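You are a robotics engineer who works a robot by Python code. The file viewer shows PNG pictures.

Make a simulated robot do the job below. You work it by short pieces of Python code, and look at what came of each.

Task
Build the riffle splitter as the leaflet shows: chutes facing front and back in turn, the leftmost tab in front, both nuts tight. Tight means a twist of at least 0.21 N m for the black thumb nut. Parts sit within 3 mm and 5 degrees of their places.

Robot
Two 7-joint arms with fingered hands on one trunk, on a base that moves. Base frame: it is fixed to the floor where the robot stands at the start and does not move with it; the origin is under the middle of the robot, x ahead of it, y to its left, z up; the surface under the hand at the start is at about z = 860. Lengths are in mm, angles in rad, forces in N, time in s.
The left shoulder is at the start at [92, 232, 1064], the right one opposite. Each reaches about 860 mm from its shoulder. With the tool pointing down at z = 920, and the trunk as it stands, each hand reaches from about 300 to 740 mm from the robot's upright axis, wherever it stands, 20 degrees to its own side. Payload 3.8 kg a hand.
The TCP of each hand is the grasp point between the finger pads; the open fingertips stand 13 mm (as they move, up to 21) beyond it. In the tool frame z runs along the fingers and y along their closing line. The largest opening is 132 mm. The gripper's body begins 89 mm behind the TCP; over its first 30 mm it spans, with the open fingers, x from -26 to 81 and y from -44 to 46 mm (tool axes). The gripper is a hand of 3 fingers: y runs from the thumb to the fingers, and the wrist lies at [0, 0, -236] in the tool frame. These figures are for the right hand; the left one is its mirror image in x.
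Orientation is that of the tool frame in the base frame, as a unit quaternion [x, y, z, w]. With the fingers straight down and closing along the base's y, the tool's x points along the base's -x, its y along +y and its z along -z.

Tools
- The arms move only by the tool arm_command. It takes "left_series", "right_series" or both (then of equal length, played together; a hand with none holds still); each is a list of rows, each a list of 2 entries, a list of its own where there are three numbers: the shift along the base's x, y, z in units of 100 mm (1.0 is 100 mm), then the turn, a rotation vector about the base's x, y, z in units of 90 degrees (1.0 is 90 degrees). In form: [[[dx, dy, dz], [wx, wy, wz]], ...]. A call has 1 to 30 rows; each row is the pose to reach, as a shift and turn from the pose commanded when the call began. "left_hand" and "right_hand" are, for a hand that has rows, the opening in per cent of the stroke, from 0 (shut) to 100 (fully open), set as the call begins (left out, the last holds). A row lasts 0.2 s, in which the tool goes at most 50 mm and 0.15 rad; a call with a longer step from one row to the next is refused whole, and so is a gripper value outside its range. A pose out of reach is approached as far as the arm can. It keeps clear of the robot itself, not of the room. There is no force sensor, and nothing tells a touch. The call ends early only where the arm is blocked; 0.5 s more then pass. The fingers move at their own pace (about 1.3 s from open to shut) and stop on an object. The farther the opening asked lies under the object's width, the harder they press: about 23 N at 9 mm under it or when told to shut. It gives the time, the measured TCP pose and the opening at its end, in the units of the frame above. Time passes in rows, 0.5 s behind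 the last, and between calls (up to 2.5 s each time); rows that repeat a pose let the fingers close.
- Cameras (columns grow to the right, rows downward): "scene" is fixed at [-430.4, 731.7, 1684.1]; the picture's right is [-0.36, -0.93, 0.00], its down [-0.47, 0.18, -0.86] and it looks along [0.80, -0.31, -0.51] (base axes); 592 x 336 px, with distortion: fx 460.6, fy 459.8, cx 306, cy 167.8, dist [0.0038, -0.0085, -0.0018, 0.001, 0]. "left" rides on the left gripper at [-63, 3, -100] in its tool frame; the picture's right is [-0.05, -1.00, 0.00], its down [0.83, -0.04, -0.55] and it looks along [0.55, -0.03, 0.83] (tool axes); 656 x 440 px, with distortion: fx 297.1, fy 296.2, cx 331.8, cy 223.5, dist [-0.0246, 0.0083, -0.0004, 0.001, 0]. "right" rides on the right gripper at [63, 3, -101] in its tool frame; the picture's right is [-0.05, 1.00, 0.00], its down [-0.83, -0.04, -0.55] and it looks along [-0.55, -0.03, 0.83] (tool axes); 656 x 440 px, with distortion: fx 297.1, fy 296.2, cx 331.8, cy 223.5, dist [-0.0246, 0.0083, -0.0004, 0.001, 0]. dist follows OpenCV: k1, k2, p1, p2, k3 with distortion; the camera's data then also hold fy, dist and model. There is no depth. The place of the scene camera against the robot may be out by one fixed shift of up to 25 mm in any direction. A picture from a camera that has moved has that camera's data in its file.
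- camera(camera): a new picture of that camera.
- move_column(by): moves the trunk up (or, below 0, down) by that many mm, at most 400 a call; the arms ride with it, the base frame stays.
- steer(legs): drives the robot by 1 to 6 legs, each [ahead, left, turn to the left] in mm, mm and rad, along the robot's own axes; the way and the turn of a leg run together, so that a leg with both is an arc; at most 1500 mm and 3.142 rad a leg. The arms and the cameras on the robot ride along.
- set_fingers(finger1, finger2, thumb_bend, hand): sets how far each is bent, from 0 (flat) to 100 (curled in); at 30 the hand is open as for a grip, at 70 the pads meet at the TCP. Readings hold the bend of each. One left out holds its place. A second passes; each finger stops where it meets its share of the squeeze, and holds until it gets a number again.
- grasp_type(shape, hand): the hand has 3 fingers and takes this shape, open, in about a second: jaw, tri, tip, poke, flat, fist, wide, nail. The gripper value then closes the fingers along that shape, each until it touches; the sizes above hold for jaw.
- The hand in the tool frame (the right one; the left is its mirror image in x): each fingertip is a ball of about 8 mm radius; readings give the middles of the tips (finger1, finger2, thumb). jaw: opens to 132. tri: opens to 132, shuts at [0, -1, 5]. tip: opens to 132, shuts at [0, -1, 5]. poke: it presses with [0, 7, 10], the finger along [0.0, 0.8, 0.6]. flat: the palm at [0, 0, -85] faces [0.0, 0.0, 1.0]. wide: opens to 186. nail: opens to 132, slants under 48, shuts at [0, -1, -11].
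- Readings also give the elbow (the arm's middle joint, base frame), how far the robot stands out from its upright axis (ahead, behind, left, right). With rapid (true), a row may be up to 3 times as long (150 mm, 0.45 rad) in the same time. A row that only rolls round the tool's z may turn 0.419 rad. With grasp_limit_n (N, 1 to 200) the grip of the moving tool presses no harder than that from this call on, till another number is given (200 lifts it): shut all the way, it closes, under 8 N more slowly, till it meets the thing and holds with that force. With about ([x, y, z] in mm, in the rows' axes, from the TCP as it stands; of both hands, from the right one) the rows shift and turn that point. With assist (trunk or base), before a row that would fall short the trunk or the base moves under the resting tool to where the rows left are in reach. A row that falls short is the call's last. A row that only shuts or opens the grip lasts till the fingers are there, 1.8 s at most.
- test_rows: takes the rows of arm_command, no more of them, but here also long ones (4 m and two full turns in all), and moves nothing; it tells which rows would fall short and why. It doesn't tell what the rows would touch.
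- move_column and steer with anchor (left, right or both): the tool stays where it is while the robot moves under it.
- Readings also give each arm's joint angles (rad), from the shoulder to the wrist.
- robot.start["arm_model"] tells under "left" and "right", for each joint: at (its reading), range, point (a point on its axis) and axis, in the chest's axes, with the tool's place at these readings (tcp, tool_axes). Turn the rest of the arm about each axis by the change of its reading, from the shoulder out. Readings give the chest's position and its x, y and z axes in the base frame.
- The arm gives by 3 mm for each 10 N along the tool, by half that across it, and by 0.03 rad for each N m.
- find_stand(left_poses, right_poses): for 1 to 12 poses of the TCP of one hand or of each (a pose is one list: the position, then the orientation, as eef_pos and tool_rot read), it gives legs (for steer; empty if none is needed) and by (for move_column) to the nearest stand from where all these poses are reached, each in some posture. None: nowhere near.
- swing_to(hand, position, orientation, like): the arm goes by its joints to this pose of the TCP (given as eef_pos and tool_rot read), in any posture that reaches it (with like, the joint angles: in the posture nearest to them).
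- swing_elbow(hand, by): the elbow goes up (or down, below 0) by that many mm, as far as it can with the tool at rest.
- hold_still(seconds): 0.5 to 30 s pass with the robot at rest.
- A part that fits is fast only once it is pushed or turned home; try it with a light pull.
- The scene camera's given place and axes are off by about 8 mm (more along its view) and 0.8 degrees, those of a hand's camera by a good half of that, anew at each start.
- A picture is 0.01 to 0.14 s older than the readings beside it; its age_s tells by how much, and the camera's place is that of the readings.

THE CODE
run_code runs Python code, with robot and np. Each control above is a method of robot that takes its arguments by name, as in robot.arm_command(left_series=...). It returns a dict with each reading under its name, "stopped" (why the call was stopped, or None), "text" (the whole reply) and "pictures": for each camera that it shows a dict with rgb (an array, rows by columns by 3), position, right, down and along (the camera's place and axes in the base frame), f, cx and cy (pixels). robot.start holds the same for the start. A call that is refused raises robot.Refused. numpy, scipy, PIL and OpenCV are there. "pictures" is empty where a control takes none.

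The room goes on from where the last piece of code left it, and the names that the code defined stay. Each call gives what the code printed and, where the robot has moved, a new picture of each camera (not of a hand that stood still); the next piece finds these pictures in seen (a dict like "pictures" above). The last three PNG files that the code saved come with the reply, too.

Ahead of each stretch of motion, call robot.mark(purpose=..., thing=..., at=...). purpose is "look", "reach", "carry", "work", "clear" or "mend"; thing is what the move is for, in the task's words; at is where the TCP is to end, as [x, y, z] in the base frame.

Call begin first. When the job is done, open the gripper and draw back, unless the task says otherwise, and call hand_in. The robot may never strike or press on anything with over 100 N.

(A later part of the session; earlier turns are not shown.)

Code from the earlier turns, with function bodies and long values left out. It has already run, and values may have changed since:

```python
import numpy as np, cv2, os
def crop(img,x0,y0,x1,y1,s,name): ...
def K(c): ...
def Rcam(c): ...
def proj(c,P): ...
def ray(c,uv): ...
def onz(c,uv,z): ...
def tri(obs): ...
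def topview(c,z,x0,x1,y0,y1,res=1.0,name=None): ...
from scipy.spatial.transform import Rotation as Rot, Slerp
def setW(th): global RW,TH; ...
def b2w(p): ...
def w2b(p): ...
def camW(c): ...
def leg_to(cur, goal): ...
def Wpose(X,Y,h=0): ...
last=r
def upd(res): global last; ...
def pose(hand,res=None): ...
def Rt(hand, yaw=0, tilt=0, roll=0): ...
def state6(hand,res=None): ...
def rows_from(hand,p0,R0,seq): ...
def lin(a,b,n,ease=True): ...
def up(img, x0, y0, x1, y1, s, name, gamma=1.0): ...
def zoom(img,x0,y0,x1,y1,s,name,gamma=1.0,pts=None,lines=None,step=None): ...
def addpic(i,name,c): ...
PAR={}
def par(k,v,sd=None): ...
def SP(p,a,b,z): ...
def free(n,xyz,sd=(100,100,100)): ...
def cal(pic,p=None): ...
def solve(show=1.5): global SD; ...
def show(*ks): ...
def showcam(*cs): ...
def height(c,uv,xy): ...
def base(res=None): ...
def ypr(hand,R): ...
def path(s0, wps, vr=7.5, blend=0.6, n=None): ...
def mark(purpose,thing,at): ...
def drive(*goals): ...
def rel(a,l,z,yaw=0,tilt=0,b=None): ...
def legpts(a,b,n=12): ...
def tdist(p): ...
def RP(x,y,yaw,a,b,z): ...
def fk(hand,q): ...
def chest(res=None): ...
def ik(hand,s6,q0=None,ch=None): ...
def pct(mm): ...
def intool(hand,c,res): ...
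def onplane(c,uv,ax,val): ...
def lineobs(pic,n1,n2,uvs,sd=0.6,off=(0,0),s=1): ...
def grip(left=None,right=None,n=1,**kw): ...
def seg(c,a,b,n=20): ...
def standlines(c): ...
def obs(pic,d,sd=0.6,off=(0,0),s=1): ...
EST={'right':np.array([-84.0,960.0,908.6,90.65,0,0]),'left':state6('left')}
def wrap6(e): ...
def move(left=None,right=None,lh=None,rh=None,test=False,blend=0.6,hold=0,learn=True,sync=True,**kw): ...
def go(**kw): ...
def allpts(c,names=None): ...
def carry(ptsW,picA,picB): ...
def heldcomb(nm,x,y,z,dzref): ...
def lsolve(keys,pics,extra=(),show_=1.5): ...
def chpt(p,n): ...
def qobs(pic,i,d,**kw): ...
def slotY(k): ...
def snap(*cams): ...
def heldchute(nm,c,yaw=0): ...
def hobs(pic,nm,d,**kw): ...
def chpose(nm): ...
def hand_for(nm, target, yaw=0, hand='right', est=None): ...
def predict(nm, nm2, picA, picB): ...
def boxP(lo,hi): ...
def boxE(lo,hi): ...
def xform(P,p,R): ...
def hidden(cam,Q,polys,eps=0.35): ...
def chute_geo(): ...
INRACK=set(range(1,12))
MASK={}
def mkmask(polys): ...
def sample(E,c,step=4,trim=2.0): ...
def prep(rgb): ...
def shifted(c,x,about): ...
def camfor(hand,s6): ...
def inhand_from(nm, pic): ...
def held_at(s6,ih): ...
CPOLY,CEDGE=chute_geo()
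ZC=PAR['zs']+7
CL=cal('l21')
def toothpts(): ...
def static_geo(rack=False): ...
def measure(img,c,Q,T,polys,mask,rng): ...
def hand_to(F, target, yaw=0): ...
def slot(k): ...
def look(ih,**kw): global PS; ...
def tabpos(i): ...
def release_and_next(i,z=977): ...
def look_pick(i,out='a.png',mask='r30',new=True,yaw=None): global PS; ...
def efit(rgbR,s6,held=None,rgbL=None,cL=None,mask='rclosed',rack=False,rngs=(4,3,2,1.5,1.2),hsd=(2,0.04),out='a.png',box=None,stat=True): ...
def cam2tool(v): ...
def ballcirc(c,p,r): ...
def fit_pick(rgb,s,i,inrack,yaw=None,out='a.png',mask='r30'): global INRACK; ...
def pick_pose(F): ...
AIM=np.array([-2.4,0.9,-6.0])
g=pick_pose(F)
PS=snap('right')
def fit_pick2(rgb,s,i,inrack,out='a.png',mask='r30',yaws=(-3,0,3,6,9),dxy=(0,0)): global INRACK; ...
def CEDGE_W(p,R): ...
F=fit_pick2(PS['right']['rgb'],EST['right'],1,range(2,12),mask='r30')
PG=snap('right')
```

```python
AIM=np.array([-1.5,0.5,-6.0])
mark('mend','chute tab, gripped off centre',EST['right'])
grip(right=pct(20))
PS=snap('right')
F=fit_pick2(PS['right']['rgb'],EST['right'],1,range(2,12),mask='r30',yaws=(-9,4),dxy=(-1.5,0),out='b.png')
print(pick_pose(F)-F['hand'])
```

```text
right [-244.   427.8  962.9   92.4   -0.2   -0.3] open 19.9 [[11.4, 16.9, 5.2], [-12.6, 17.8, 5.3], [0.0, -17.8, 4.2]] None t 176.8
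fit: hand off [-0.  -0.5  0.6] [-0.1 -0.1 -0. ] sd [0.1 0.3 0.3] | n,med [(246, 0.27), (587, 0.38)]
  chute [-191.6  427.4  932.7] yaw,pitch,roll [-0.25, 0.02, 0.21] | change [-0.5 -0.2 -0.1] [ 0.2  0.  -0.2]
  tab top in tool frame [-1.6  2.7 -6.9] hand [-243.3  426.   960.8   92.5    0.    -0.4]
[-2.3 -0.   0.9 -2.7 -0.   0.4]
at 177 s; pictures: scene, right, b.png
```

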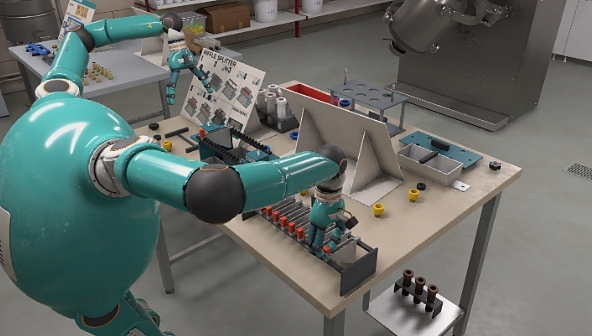

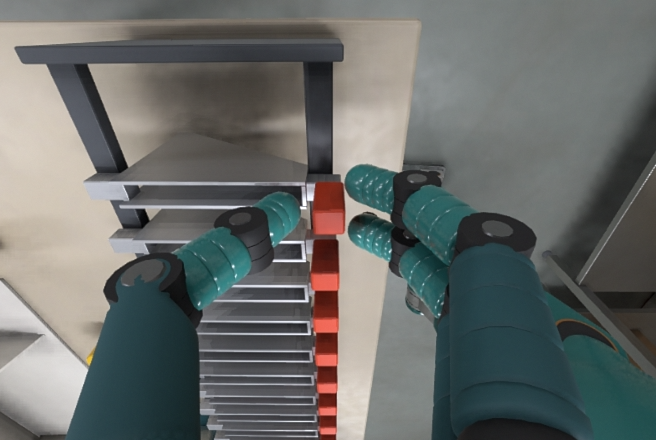

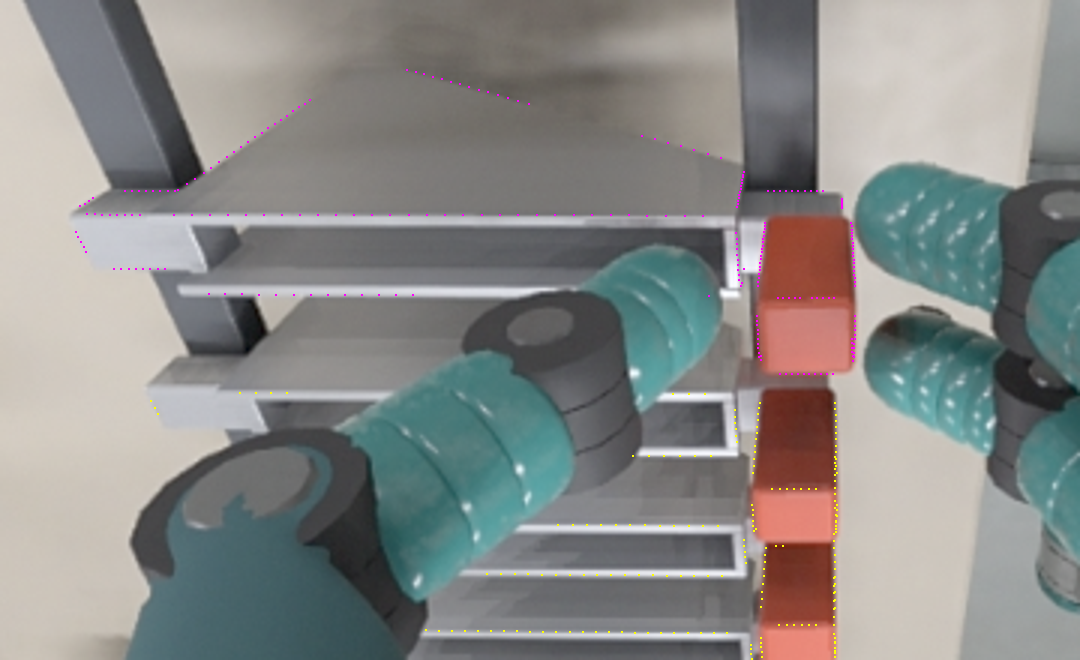

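```python
EST['right']=F['hand'].copy(); g=pick_pose(F); g[0]+=1.0
go(right=[(g,5)],learn=False,blend=0.3)
res=upd(robot.set_fingers(finger1=69,finger2=69,thumb_bend=80,hand='right'))
print(res['right_fingertips'],res['right_bend'],res['right_opening'],res['time_s'])
PG=snap('right'); zoom(PG['right']['rgb'],70,130,420,270,4,'a.png',0.7)
```

```text
right 1 rows est [-244.6  426.   961.7   89.8    0.     0. ] reading off [-1.3  1.6  2.3  0.2 -0.2  0.4] open 20.2 t 177.4
[[11.6, 8.8, 5.4], [-12.1, 9.1, 5.0], [-0.4, -1.5, -0.2]] [69.0, 69.0, 73.0] 2.0 178.5
a.png u=69.5+X/4  v=129.5+Y/4
at 179 s; pictures: scene, right, a.png
```

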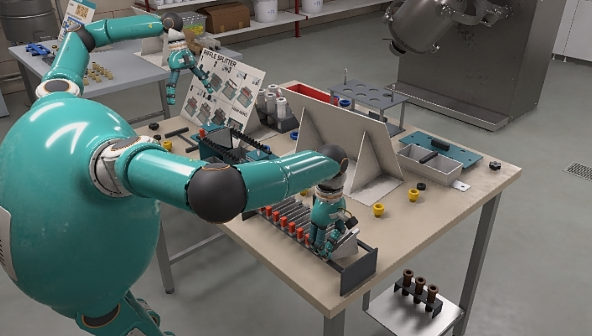

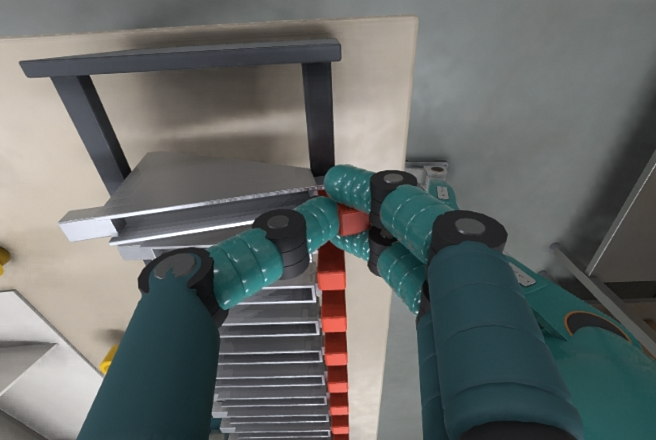

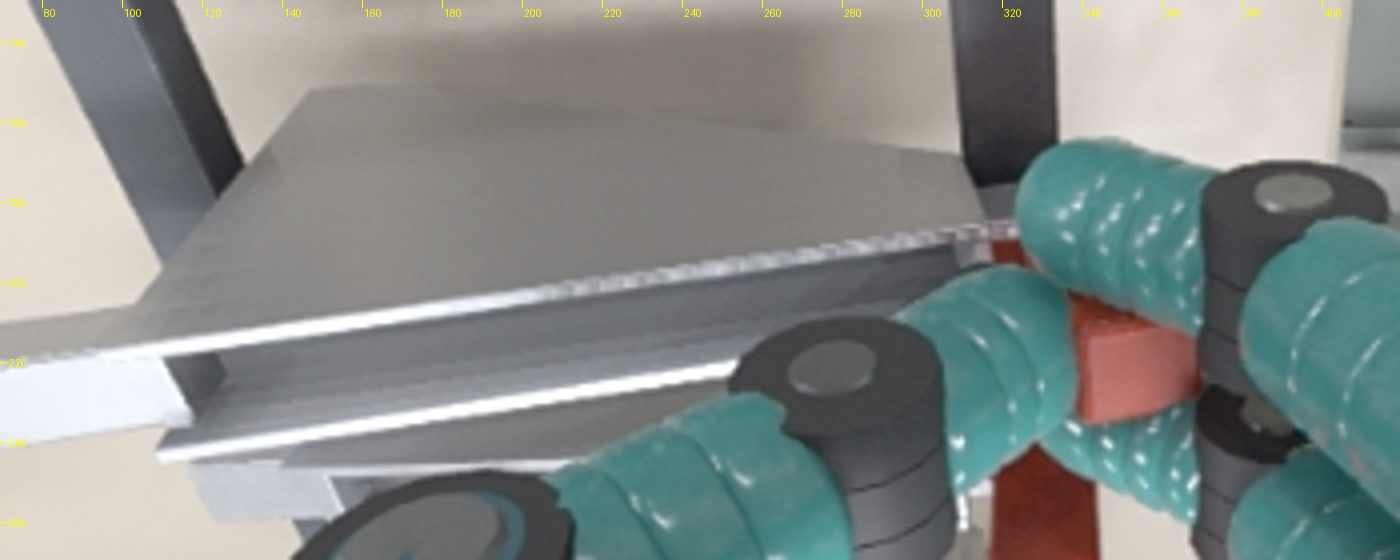

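```python
res=upd(robot.set_fingers(finger1=66,finger2=66,thumb_bend=63,hand='right'))
print(res['right_fingertips'],res['right_bend'],res['right_opening'],res['time_s'])
```

```text
[[11.5, 18.5, 7.1], [-12.3, 17.8, 7.8], [-0.3, -22.2, 3.4]] [63.0, 63.0, 60.0] 27.2 179.8
at 180 s; pictures: scene, right
```

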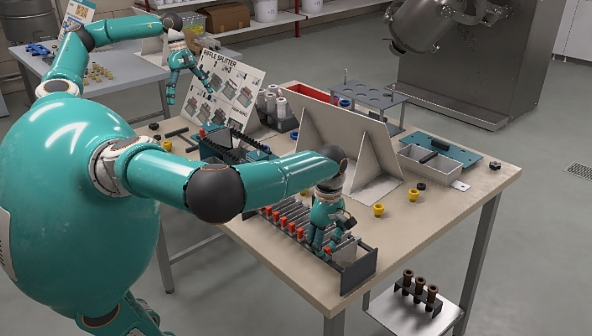

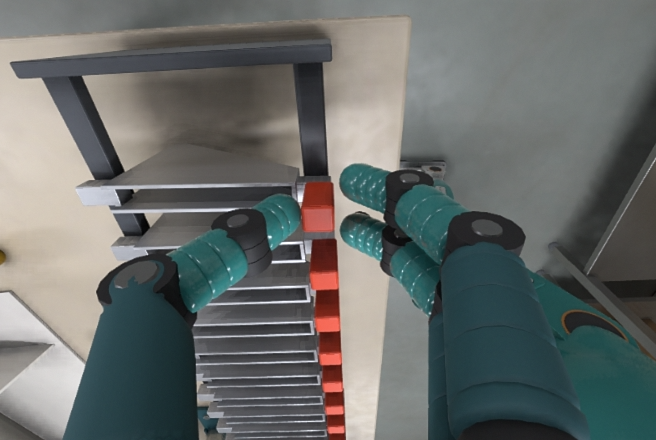

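```python
print(state6('right'),EST['right'],base(),last['chest position'])
PS=dict(seen)
F=fit_pick2(PS['right']['rgb'],state6('right'),1,range(2,12),mask='r30',yaws=(-6,6),dxy=(0,-1),out='b.png')
```

```text
[-245.9  427.   962.9   90.1   -0.2    0.3] [-244.6  426.   961.7   89.8    0.     0. ] [-582.8  937.7    0.4] [671.2, 879.7, 1168.1]
fit: hand off [-0.   0.1 -0. ] [-0.1  0.1 -0. ] sd [0.1 0.3 0.3] | n,med [(210, 0.32), (599, 0.38)]
  chute [-189.2  426.4  932.9] yaw,pitch,roll [-1.26, 0.01, 0.04] | change [0.4 0.8 0. ] [ 0.   0.  -0.5]
  tab top in tool frame [-1.5 -1.4 -6.3] hand [-245.2  426.   961.6   90.    -0.1    0.3]
at 180 s; pictures: b.png
```

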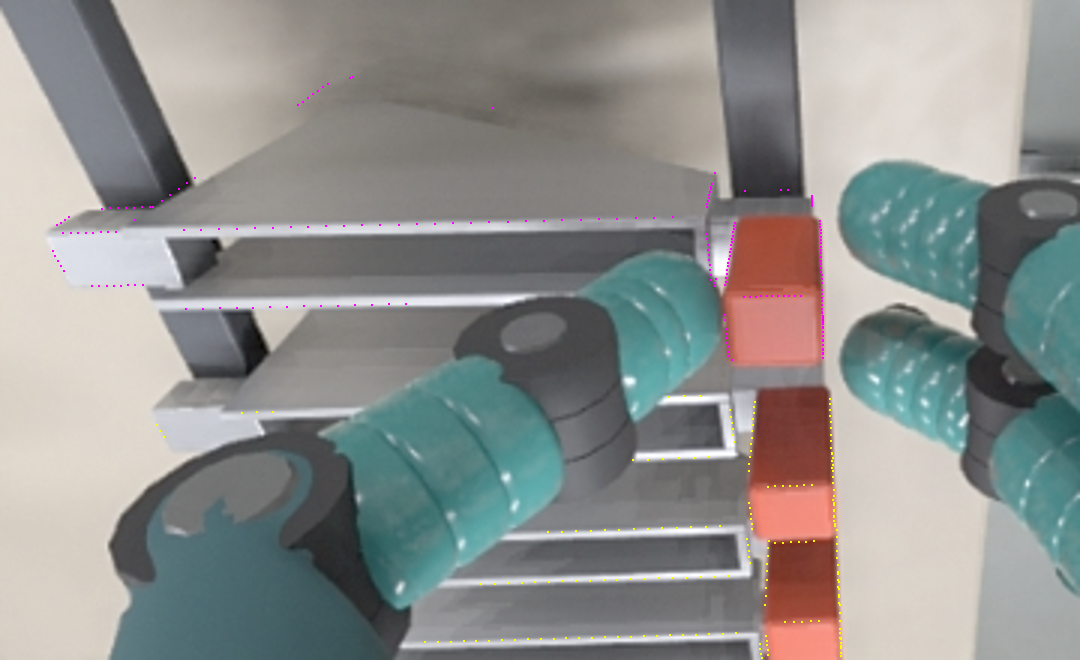

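```python
PS=snap('right')
h=(F['p'],F['R']@Rot.from_euler('x',4,degrees=True).as_matrix()); piv=F['tab']; h=(piv-h[1]@chpt(PAR,'tabC')+[0,-0.5,0],h[1])
INRACK=set(range(2,12))
F2=efit(PS['right']['rgb'],F['hand'],h,mask='r30',rack=True,hsd=(1.5,0.05),rngs=(4,4,3,2,1.5,1.2),out='b.png',box=(60,110,420,330))
```

```text
fit: hand off [ 0.1 -0.   0.2] [-0.   0.1  0. ] sd [0.1 0.3 0.3] | n,med [(254, 0.23), (603, 0.38)]
  chute [-189.2  427.1  932.8] yaw,pitch,roll [-1.61, 0.11, 0.45] | change [ 0.   0.8 -0. ] [-3.6  0.2 -0.3]
at 180 s; pictures: b.png
```

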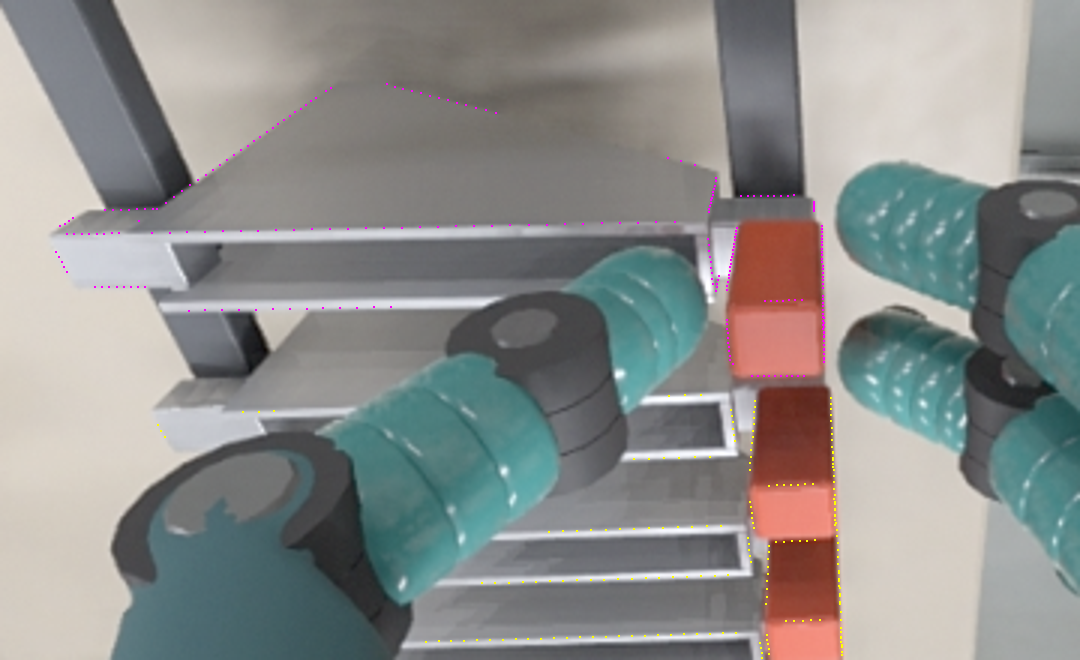

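```python
AIM=np.array([-7.5,0.7,-6.0]); SKEW=28
def pick_pose(F):
    yaw=90+SKEW+Rot.from_matrix(F['R']).as_euler('ZYX',degrees=True)[0]
    R=Rt('right',yaw,0,0); return np.r_[F['tab']-R@AIM,yaw,0,0]
F=F2; F['tab']=F['p']+F['R']@chpt(PAR,'tabC')
EST['right']=F['hand'].copy(); g=pick_pose(F); print(g)
mark('mend','chute tab, pinched anew',g)
go(right=[(g,5)],learn=False,rh=pct(30))
PS=snap('right')
F=fit_pick2(PS['right']['rgb'],EST['right'],1,range(2,12),mask='r30',yaws=(-3,0),dxy=(0,-1),out='b.png')
```

```text
[-239.7  422.   961.8  116.4    0.     0. ]
right 5 rows est [-239.7  422.   961.8  116.4    0.     0. ] reading off [-0.2  0.2  2.5 -0.2 -0.   0. ] open 30.4 t 181.7
fit: hand off [ 0.  -0.2  0.3] [-0.1 -0.  -0. ] sd [0.1 0.2 0.2] | n,med [(253, 0.22), (397, 0.27)]
  chute [-189.2  427.1  932.8] yaw,pitch,roll [-1.69, 0.06, -0.02] | change [ 0.4 -1.  -0.1] [-0.   0.1  0.6]
  tab top in tool frame [-8.6  1.3 -5. ] hand [-238.7  421.6  962.8  116.3   -0.1    0.1]
at 182 s; pictures: scene, right, b.png
```

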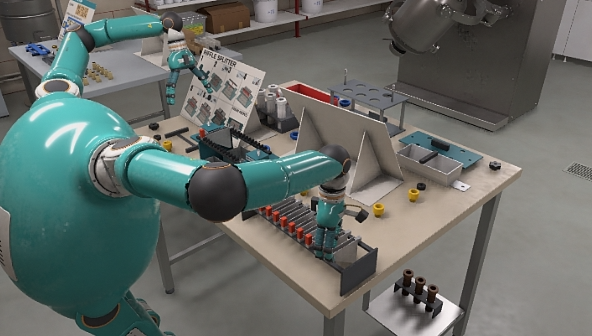

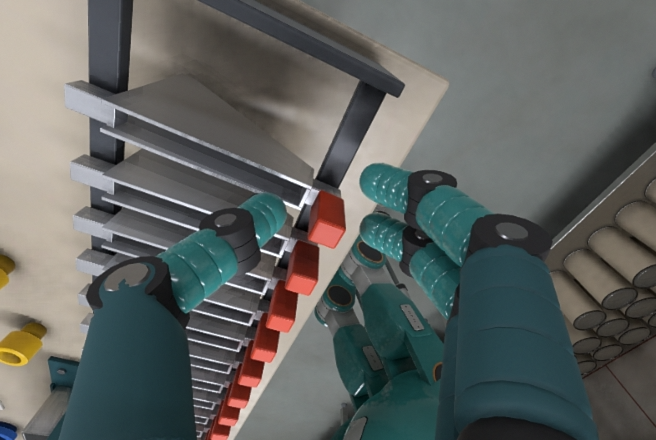

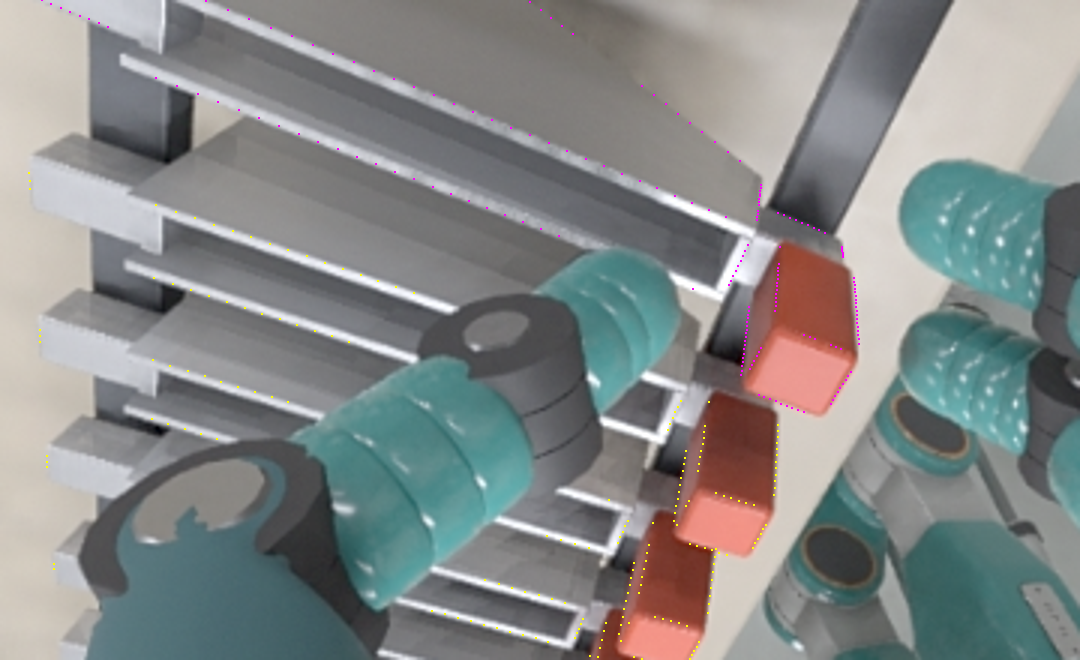

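```python
EST['right']=F['hand'].copy()
res=upd(robot.set_fingers(finger2=73,thumb_bend=73,hand='right'))
print(res['right_fingertips'],res['right_bend'],res['right_opening'],res['time_s'])
PG=snap('right'); zoom(PG['right']['rgb'],50,60,420,270,3,'a.png',0.7)
```

```text
[[11.3, 23.0, 6.6], [-10.8, 19.4, 6.8], [0.3, -1.7, 2.4]] [61.0, 63.0, 72.0] 12.4 183.0
a.png u=49.5+X/3  v=59.5+Y/3
at 183 s; pictures: scene, right, a.png
```

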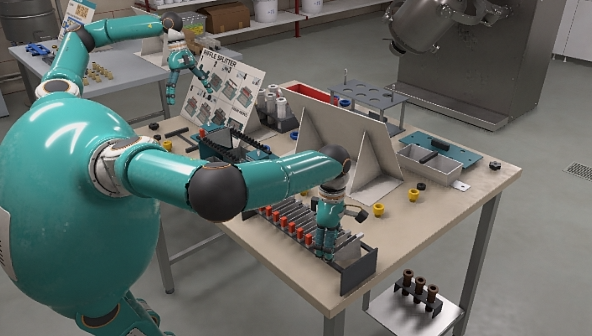

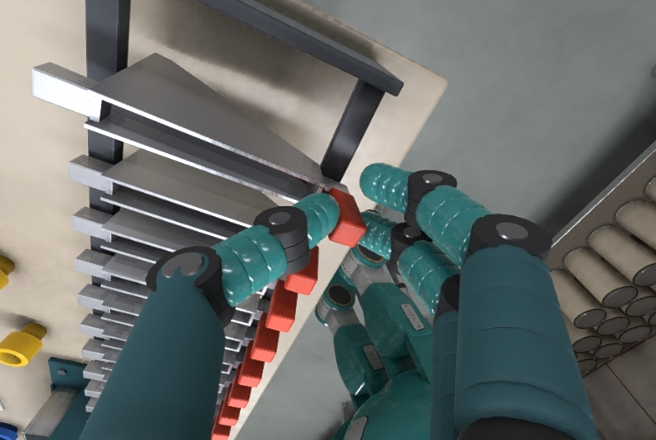

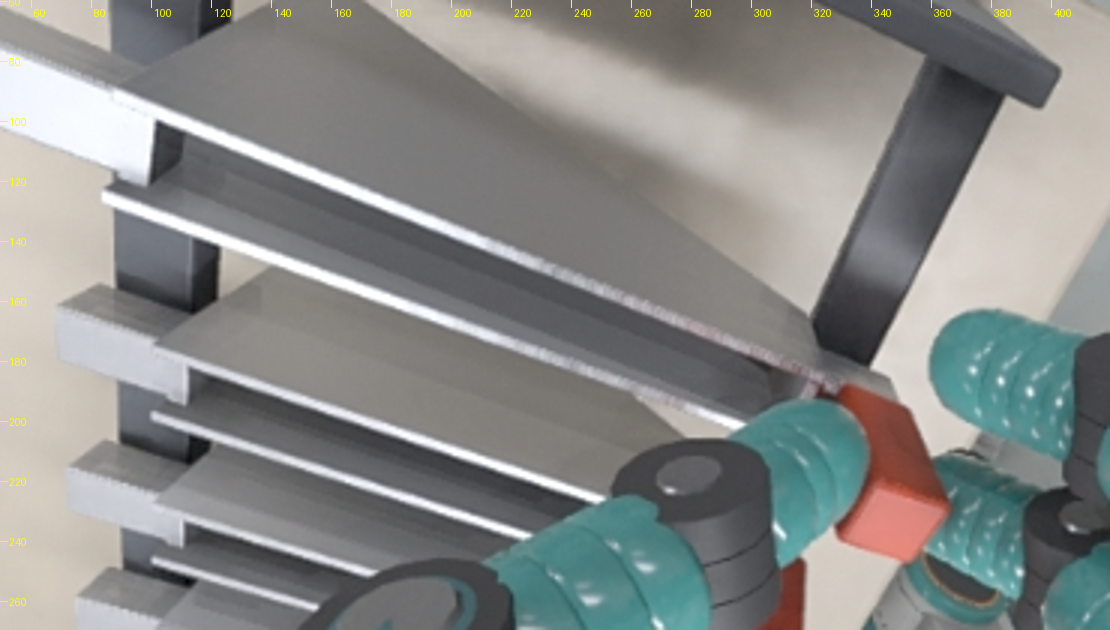

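```python
res=upd(robot.set_fingers(thumb_bend=66,hand='right'))
grip(right=pct(30))
PS=snap('right')
F=fit_pick2(PS['right']['rgb'],EST['right'],1,range(2,12),mask='r30',yaws=(-7,4),dxy=(-1,-1),out='b.png')
print(pick_pose(F)-F['hand'])
```

```text
right [-240.   422.2  964.2  116.1   -0.     0. ] open 29.8 [[11.3, 23.0, 6.6], [-11.7, 23.2, 5.0], [0.4, -23.4, 3.9]] None t 184.6
fit: hand off [-0.  0. -0.] [ 0. -0. -0.] sd [0.1 0.2 0.2] | n,med [(250, 0.25), (396, 0.26)]
  chute [-191.5  428.3  932.8] yaw,pitch,roll [1.94, 0.04, -0.06] | change [-0.9 -0.2 -0. ] [-0.1  0.  -0.1]
  tab top in tool frame [-7.7  4.4 -5. ] hand [-238.7  421.5  962.8  116.2   -0.1    0.1]
[-2.9 -1.2 -1.   3.7  0.1 -0.1]
at 185 s; pictures: scene, right, b.png
```

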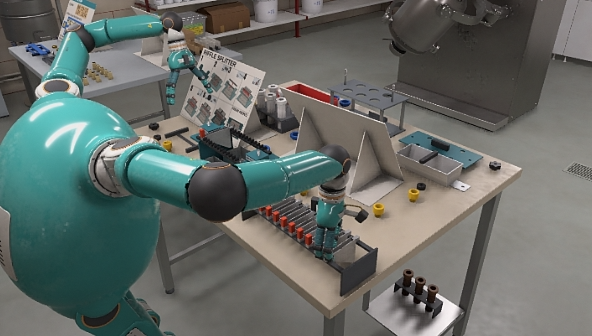

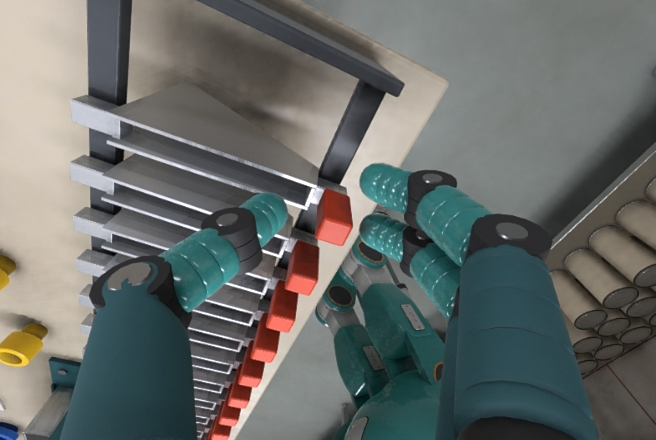

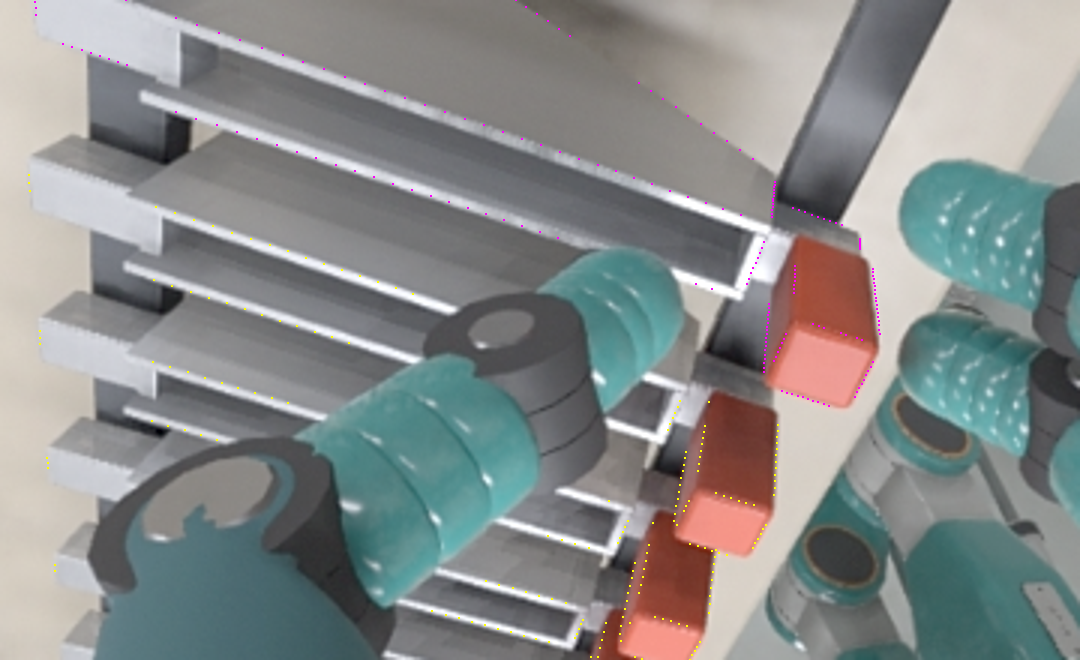

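```python
EST['right']=F['hand'].copy(); g=pick_pose(F)
mark('reach','chute tab',g)
go(right=[(g,5)],learn=False,blend=0.3)
grip(right=0)
PG=snap('right'); zoom(PG['right']['rgb'],50,60,420,270,3,'a.png',0.7)
```

```text
right 2 rows est [-241.7  420.3  961.8  119.9   -0.     0. ] reading off [-0.5  1.5  0.7 -0.1  0.  -0. ] open 30.0 t 185.3
right [-242.9  421.6  962.9  119.8   -0.     0. ] open 3.4 [[12.2, 0.0, 2.1], [-11.7, 14.0, 5.3], [0.7, -7.6, 3.2]] None t 187.0
a.png u=49.5+X/3  v=59.5+Y/3
at 187 s; pictures: scene, right, a.png
```

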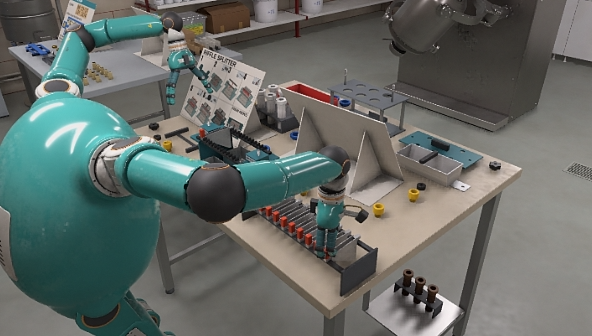

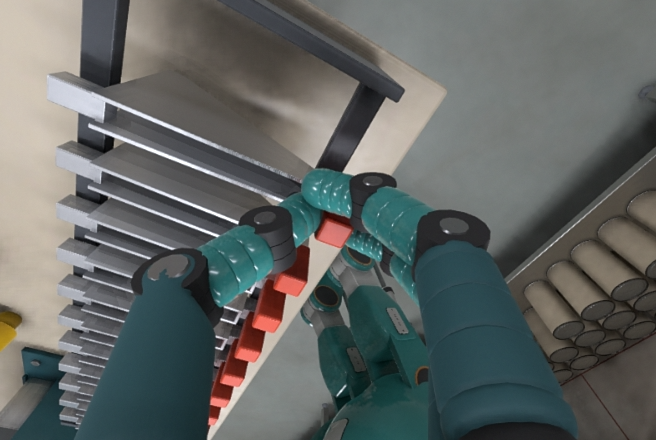

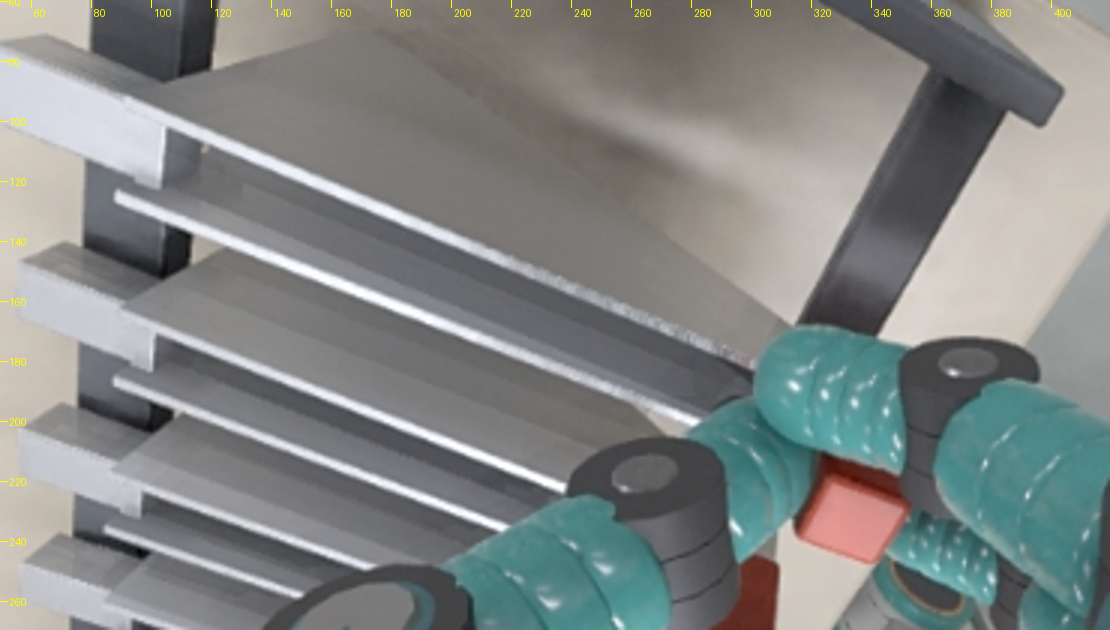

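```python
MASK['rskew']=mkmask([[(300,188),(275,200),(235,206),(198,238),(150,243),(118,280),(65,440),(217,440),(224,315),(272,285),(296,262),(314,236),(320,212)],[(298,180),(320,163),(395,168),(450,205),(497,220),(585,440),(400,440),(398,310),(370,275),(343,250),(354,226),(320,214),(298,200)]])
import io,contextlib
def search_held(rgb,s,ih,mask='rskew',pits=np.arange(-8,6.1,1.0),yaws=np.arange(-6,6.1,1.0),rols=(0,)):
    # coarse search of the held chute's turn about the pinch
    I=prep(rgb); c=camfor('right',s); p0,R0=held_at(s,ih); loc=chpt(PAR,'tabC')-[0,0,10]; piv=p0+R0@loc
    Q,T,_=sample(CEDGE_W(np.zeros(3),np.eye(3)),dict(position=np.array([-54,-63,130.])),5); best=None
    for pt in pits:
      for yw in yaws:
       for rl in rols:
        R=R0@Rot.from_euler('ZYX',[yw,pt,rl],degrees=True).as_matrix(); p=piv-R@loc
        ok,uv,nr,w=measure(I,c,Q@R.T+p,T@R.T,[xform(P,p,R) for P in CPOLY],MASK[mask],3)
        e=((proj(c,Q@R.T+p)-uv)*nr).sum(1); sc=(w*np.exp(-e**2/4))[ok].sum()
        if best is None or sc>best[0]: best=(sc,p,R)
    return best[1:]
Rh=Rt('right',90+SKEW,0,0); IH0=(np.array([-7.5,3.0,-6.0])-Rh.T@chpt(PAR,'tabC'),Rh.T)
PG=snap('right')
h=search_held(PG['right']['rgb'],EST['right'],IH0)
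F=efit(PG['right']['rgb'],EST['right'],h,mask='rskew',rack=True,hsd=(2,0.04),rngs=(4,3,2,1.5,1.2),out='b.png',box=(30,50,400,290))
print(F['hand'],F['inhand'][0]+F['inhand'][1]@chpt(PAR,'tabC'))
```

```text
fit: hand off [ 0.6  0.3 -0.6] [-0.   0.  -0.1] sd [0.2 0.3 0.3] | n,med [(166, 0.24), (285, 0.27)]
  chute [-191.4  426.4  936.3] yaw,pitch,roll [0.38, -3.01, 2.68] | change [ 0.9 -0.5  0.5] [ 2.7  0.  -0.4]
[-241.1  420.7  961.2  119.9   -0.     0. ] [-6.5  3.8 -7.1]
at 187 s; pictures: b.png
```

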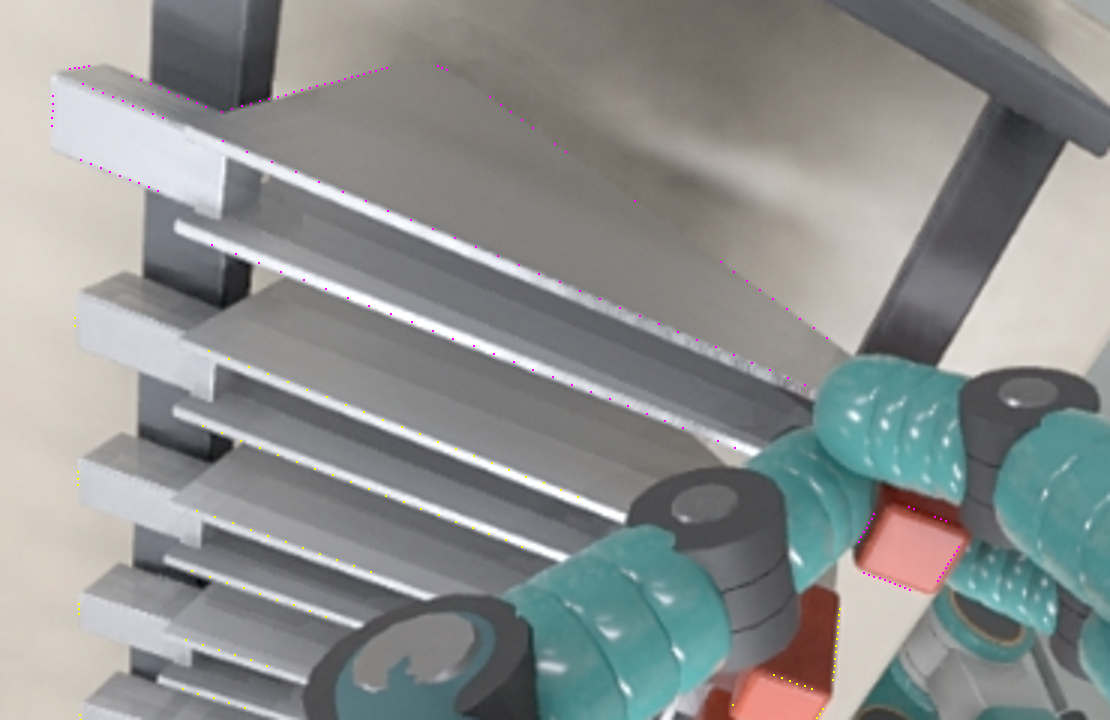

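```python
def hand_ih(ih,target,yaw=0,near=None):
    # hand pose that holds the chute (in-hand pose ih) upright at target
    Rc=Rot.from_euler('z',yaw,degrees=True).as_matrix(); Rh=Rc@ih[1].T
    a=ypr('right',Rh); ref=yaw+118; a[0]=ref+((a[0]-ref+180)%360-180)
    return np.r_[np.array(target,float)-Rh@ih[0],a]
def look(ih,search=False,**kw):
    global PS
    PS=snap('right','left')
    s=(2*EST['right']+EST['right']+wrap6(state6('right')-EST['right'])-ZB)/3
    h=search_held(PS['right']['rgb'],s,ih,pits=np.arange(-4,4.1,1.0),yaws=np.arange(-4,4.1,1.0)) if search else held_at(s,ih)
    kw.setdefault('box',(30,30,400,290))
    return efit(PS['right']['rgb'],s,h,PS['left']['rgb'],CL,mask='rskew',**kw)
ZB=np.array([0,0,1.7,0,0,0])
def carry_front(F,k,z=1080):
    ih=F['inhand']; x0,y0=F['p'][:2]; sx,sy=slot(k)
    mark('carry',f'chute, tab in front, to slot {k+1} from the left',hand_ih(ih,[sx,sy,ZC]))
    wps=[(hand_ih(ih,[-191,y0,955]),12),(hand_ih(ih,[-195,y0,1035]),30),(hand_ih(ih,[-185,min(y0+150,770),1102]),45),(hand_ih(ih,[sx-4,sy-12,1102]),45),(hand_ih(ih,[sx-4,sy,1085]),25)]
    if z>1060: wps[-1]=(hand_ih(ih,[sx-4,sy,z]),20)
    else: wps+=[(hand_ih(ih,[sx-4,sy,1040]),25),(hand_ih(ih,[sx-1.5,sy,z]),12)]
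    go(right=wps,learn=False)
EST['right']=F['hand'].copy(); INRACK.discard(1)
carry_front(F,2)
print(last['right_fingertips'])
F=look(F['inhand'],search=True); print('slot',slot(2))
```

```text
right 21 rows est [-191.5 1011.  1107.7  119.4   -0.9    4. ] reading off [-3.6  2.8  2.3  0.4  0.3 -0.1] open 1.5 t 191.6
[[11.7, -2.6, 3.1], [-12.2, 12.7, 5.0], [0.7, -7.6, 3.2]]
fit: hand off [0.3 0.4 0.2] [ 0.1 -0.   0.2] sd [0.2 0.3 0.3] | n,med [(174, 0.2), (147, 0.22), (116, 0.25)]
  chute [-146.4 1015.5 1077.1] yaw,pitch,roll [-1.56, 3.15, 0.48] | change [-0.9  0.3 -0.3] [ 0.3 -0.8 -0.9]
slot [-139.2 1015.2]
at 192 s; pictures: scene, right, a.png
```

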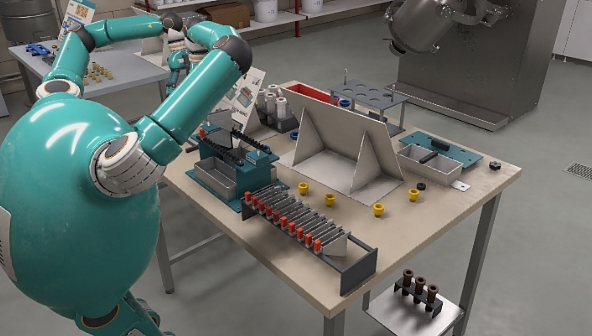

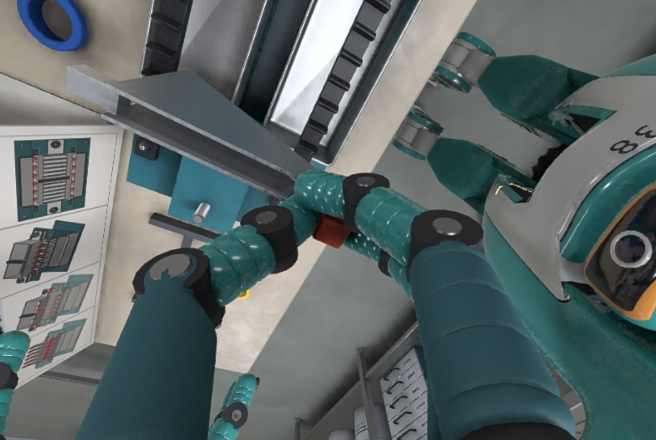

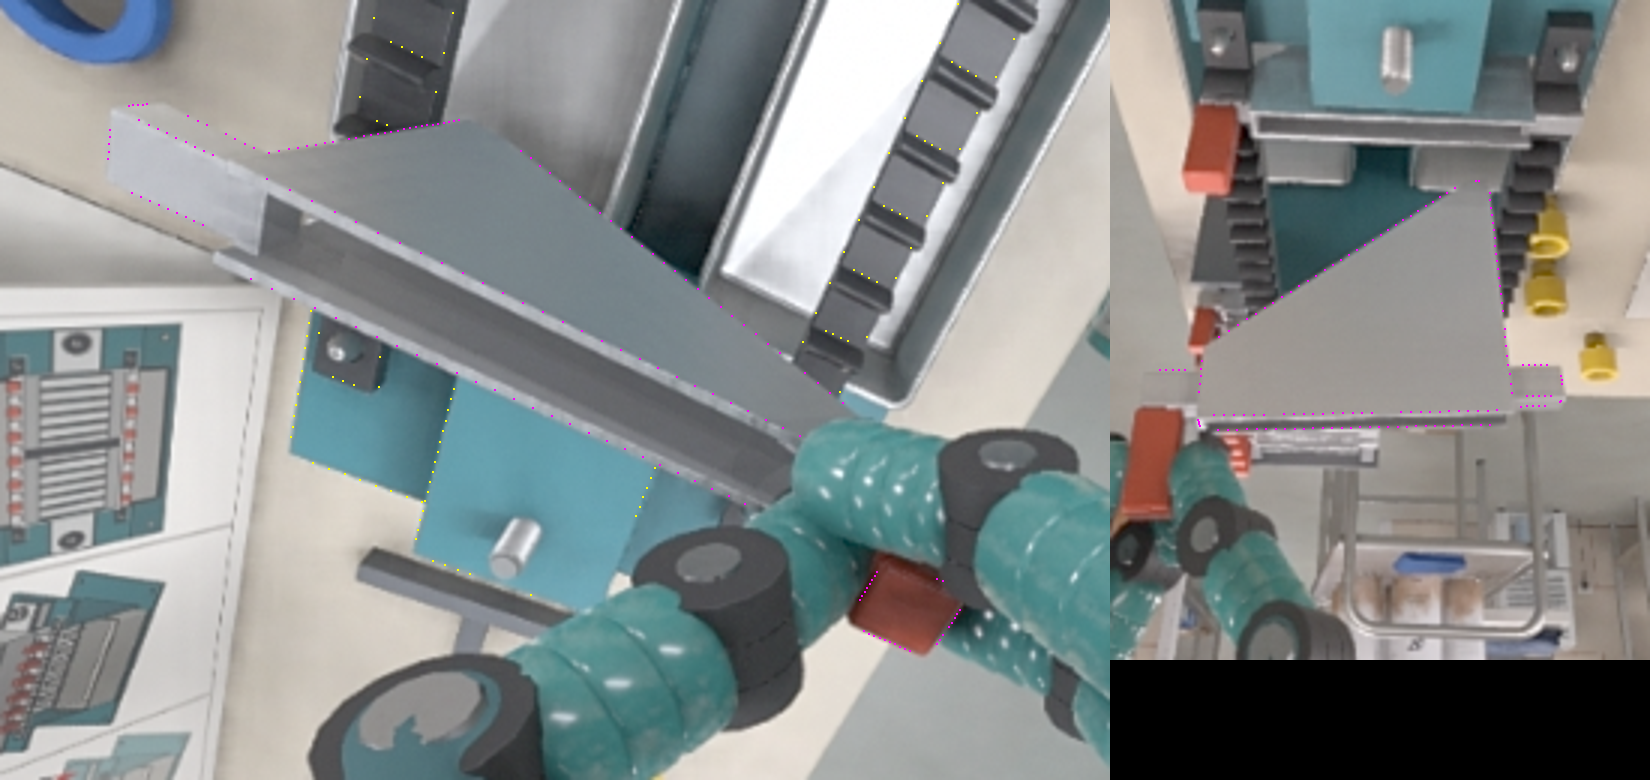

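```python
def lower(F,k,z,yaw=0,dx=-0.7):
    EST['right']=F['hand'].copy(); sx,sy=slot(k); ih=F['inhand']; sg=1 if yaw==0 else -1
    wps=[]
    if F['p'][2]>1050: wps+=[(hand_ih(ih,[sx-4*sg,sy,F['p'][2]-7],yaw),6,3),(hand_ih(ih,[sx-4*sg,sy,1036],yaw),18)]
    elif F['p'][2]>1012 and z<1005: wps+=[(hand_ih(ih,[sx,sy,min(F['p'][2]-2,1013)],yaw),4,2)]
    wps+=[(hand_ih(ih,[sx+dx*sg,sy,z],yaw),9 if z>1005 else 5)]
    go(right=wps,learn=False)
    F=look(ih,search=True); print('slot',slot(k)); return F
F=lower(F,2,1018)
```

```text
right 7 rows est [-187.5 1011.  1046.4  121.3   -2.8    1.4] reading off [-0.8  0.2  0.5 -0.1 -0.1 -0.1] open 1.5 t 193.4
fit: hand off [ 1.2 -1.1 -0.6] [ 0.1 -0.1  0.2] sd [0.1 0.1 0.2] | n,med [(176, 0.25), (100, 0.23), (158, 0.22)]
  chute [-138.9 1014.2 1017.2] yaw,pitch,roll [0.05, -0.29, 0.02] | change [-0.1  0.1 -0.1] [-0.  -0.1 -0.1]
slot [-139.2 1015.2]
at 193 s; pictures: scene, right, a.png
```

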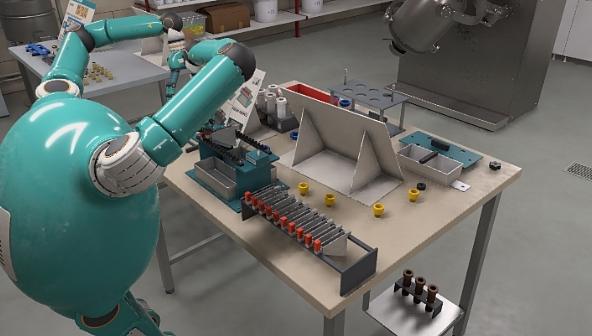

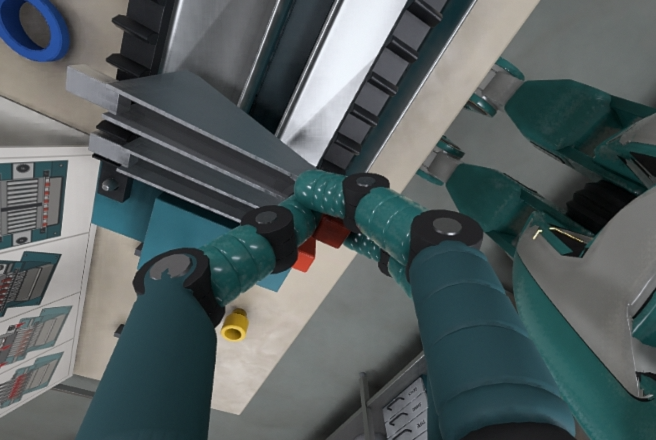

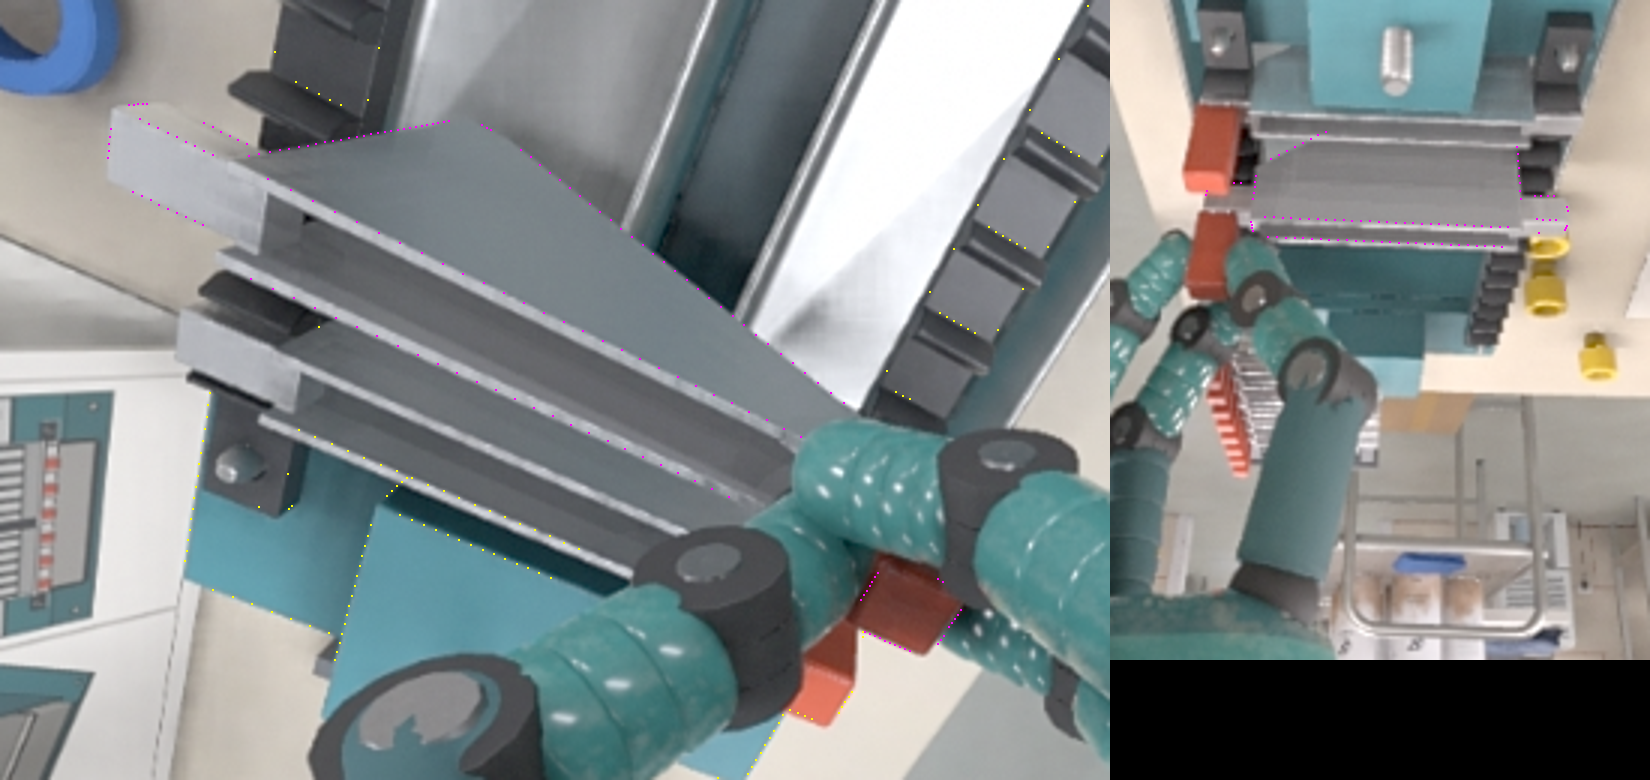

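```python
F=lower(F,2,ZC+0.3,dx=0)
```

```text
right 6 rows est [-186.6 1010.9 1025.2  121.4   -2.7    1.5] reading off [-1.9  1.4  3.  -0.   0.1 -0. ] open 1.6 t 194.9
fit: hand off [-0.3 -0.1  0.4] [ 0.2 -0.   0. ] sd [0.1 0.1 0.2] | n,med [(172, 0.27), (75, 0.41), (158, 0.22)]
  chute [-139.9 1015.6  998.2] yaw,pitch,roll [-0.01, -0.53, 0.17] | change [0.  0.  0.1] [-0.1  0.5 -0. ]
slot [-139.2 1015.2]
at 195 s; pictures: scene, right, a.png
```

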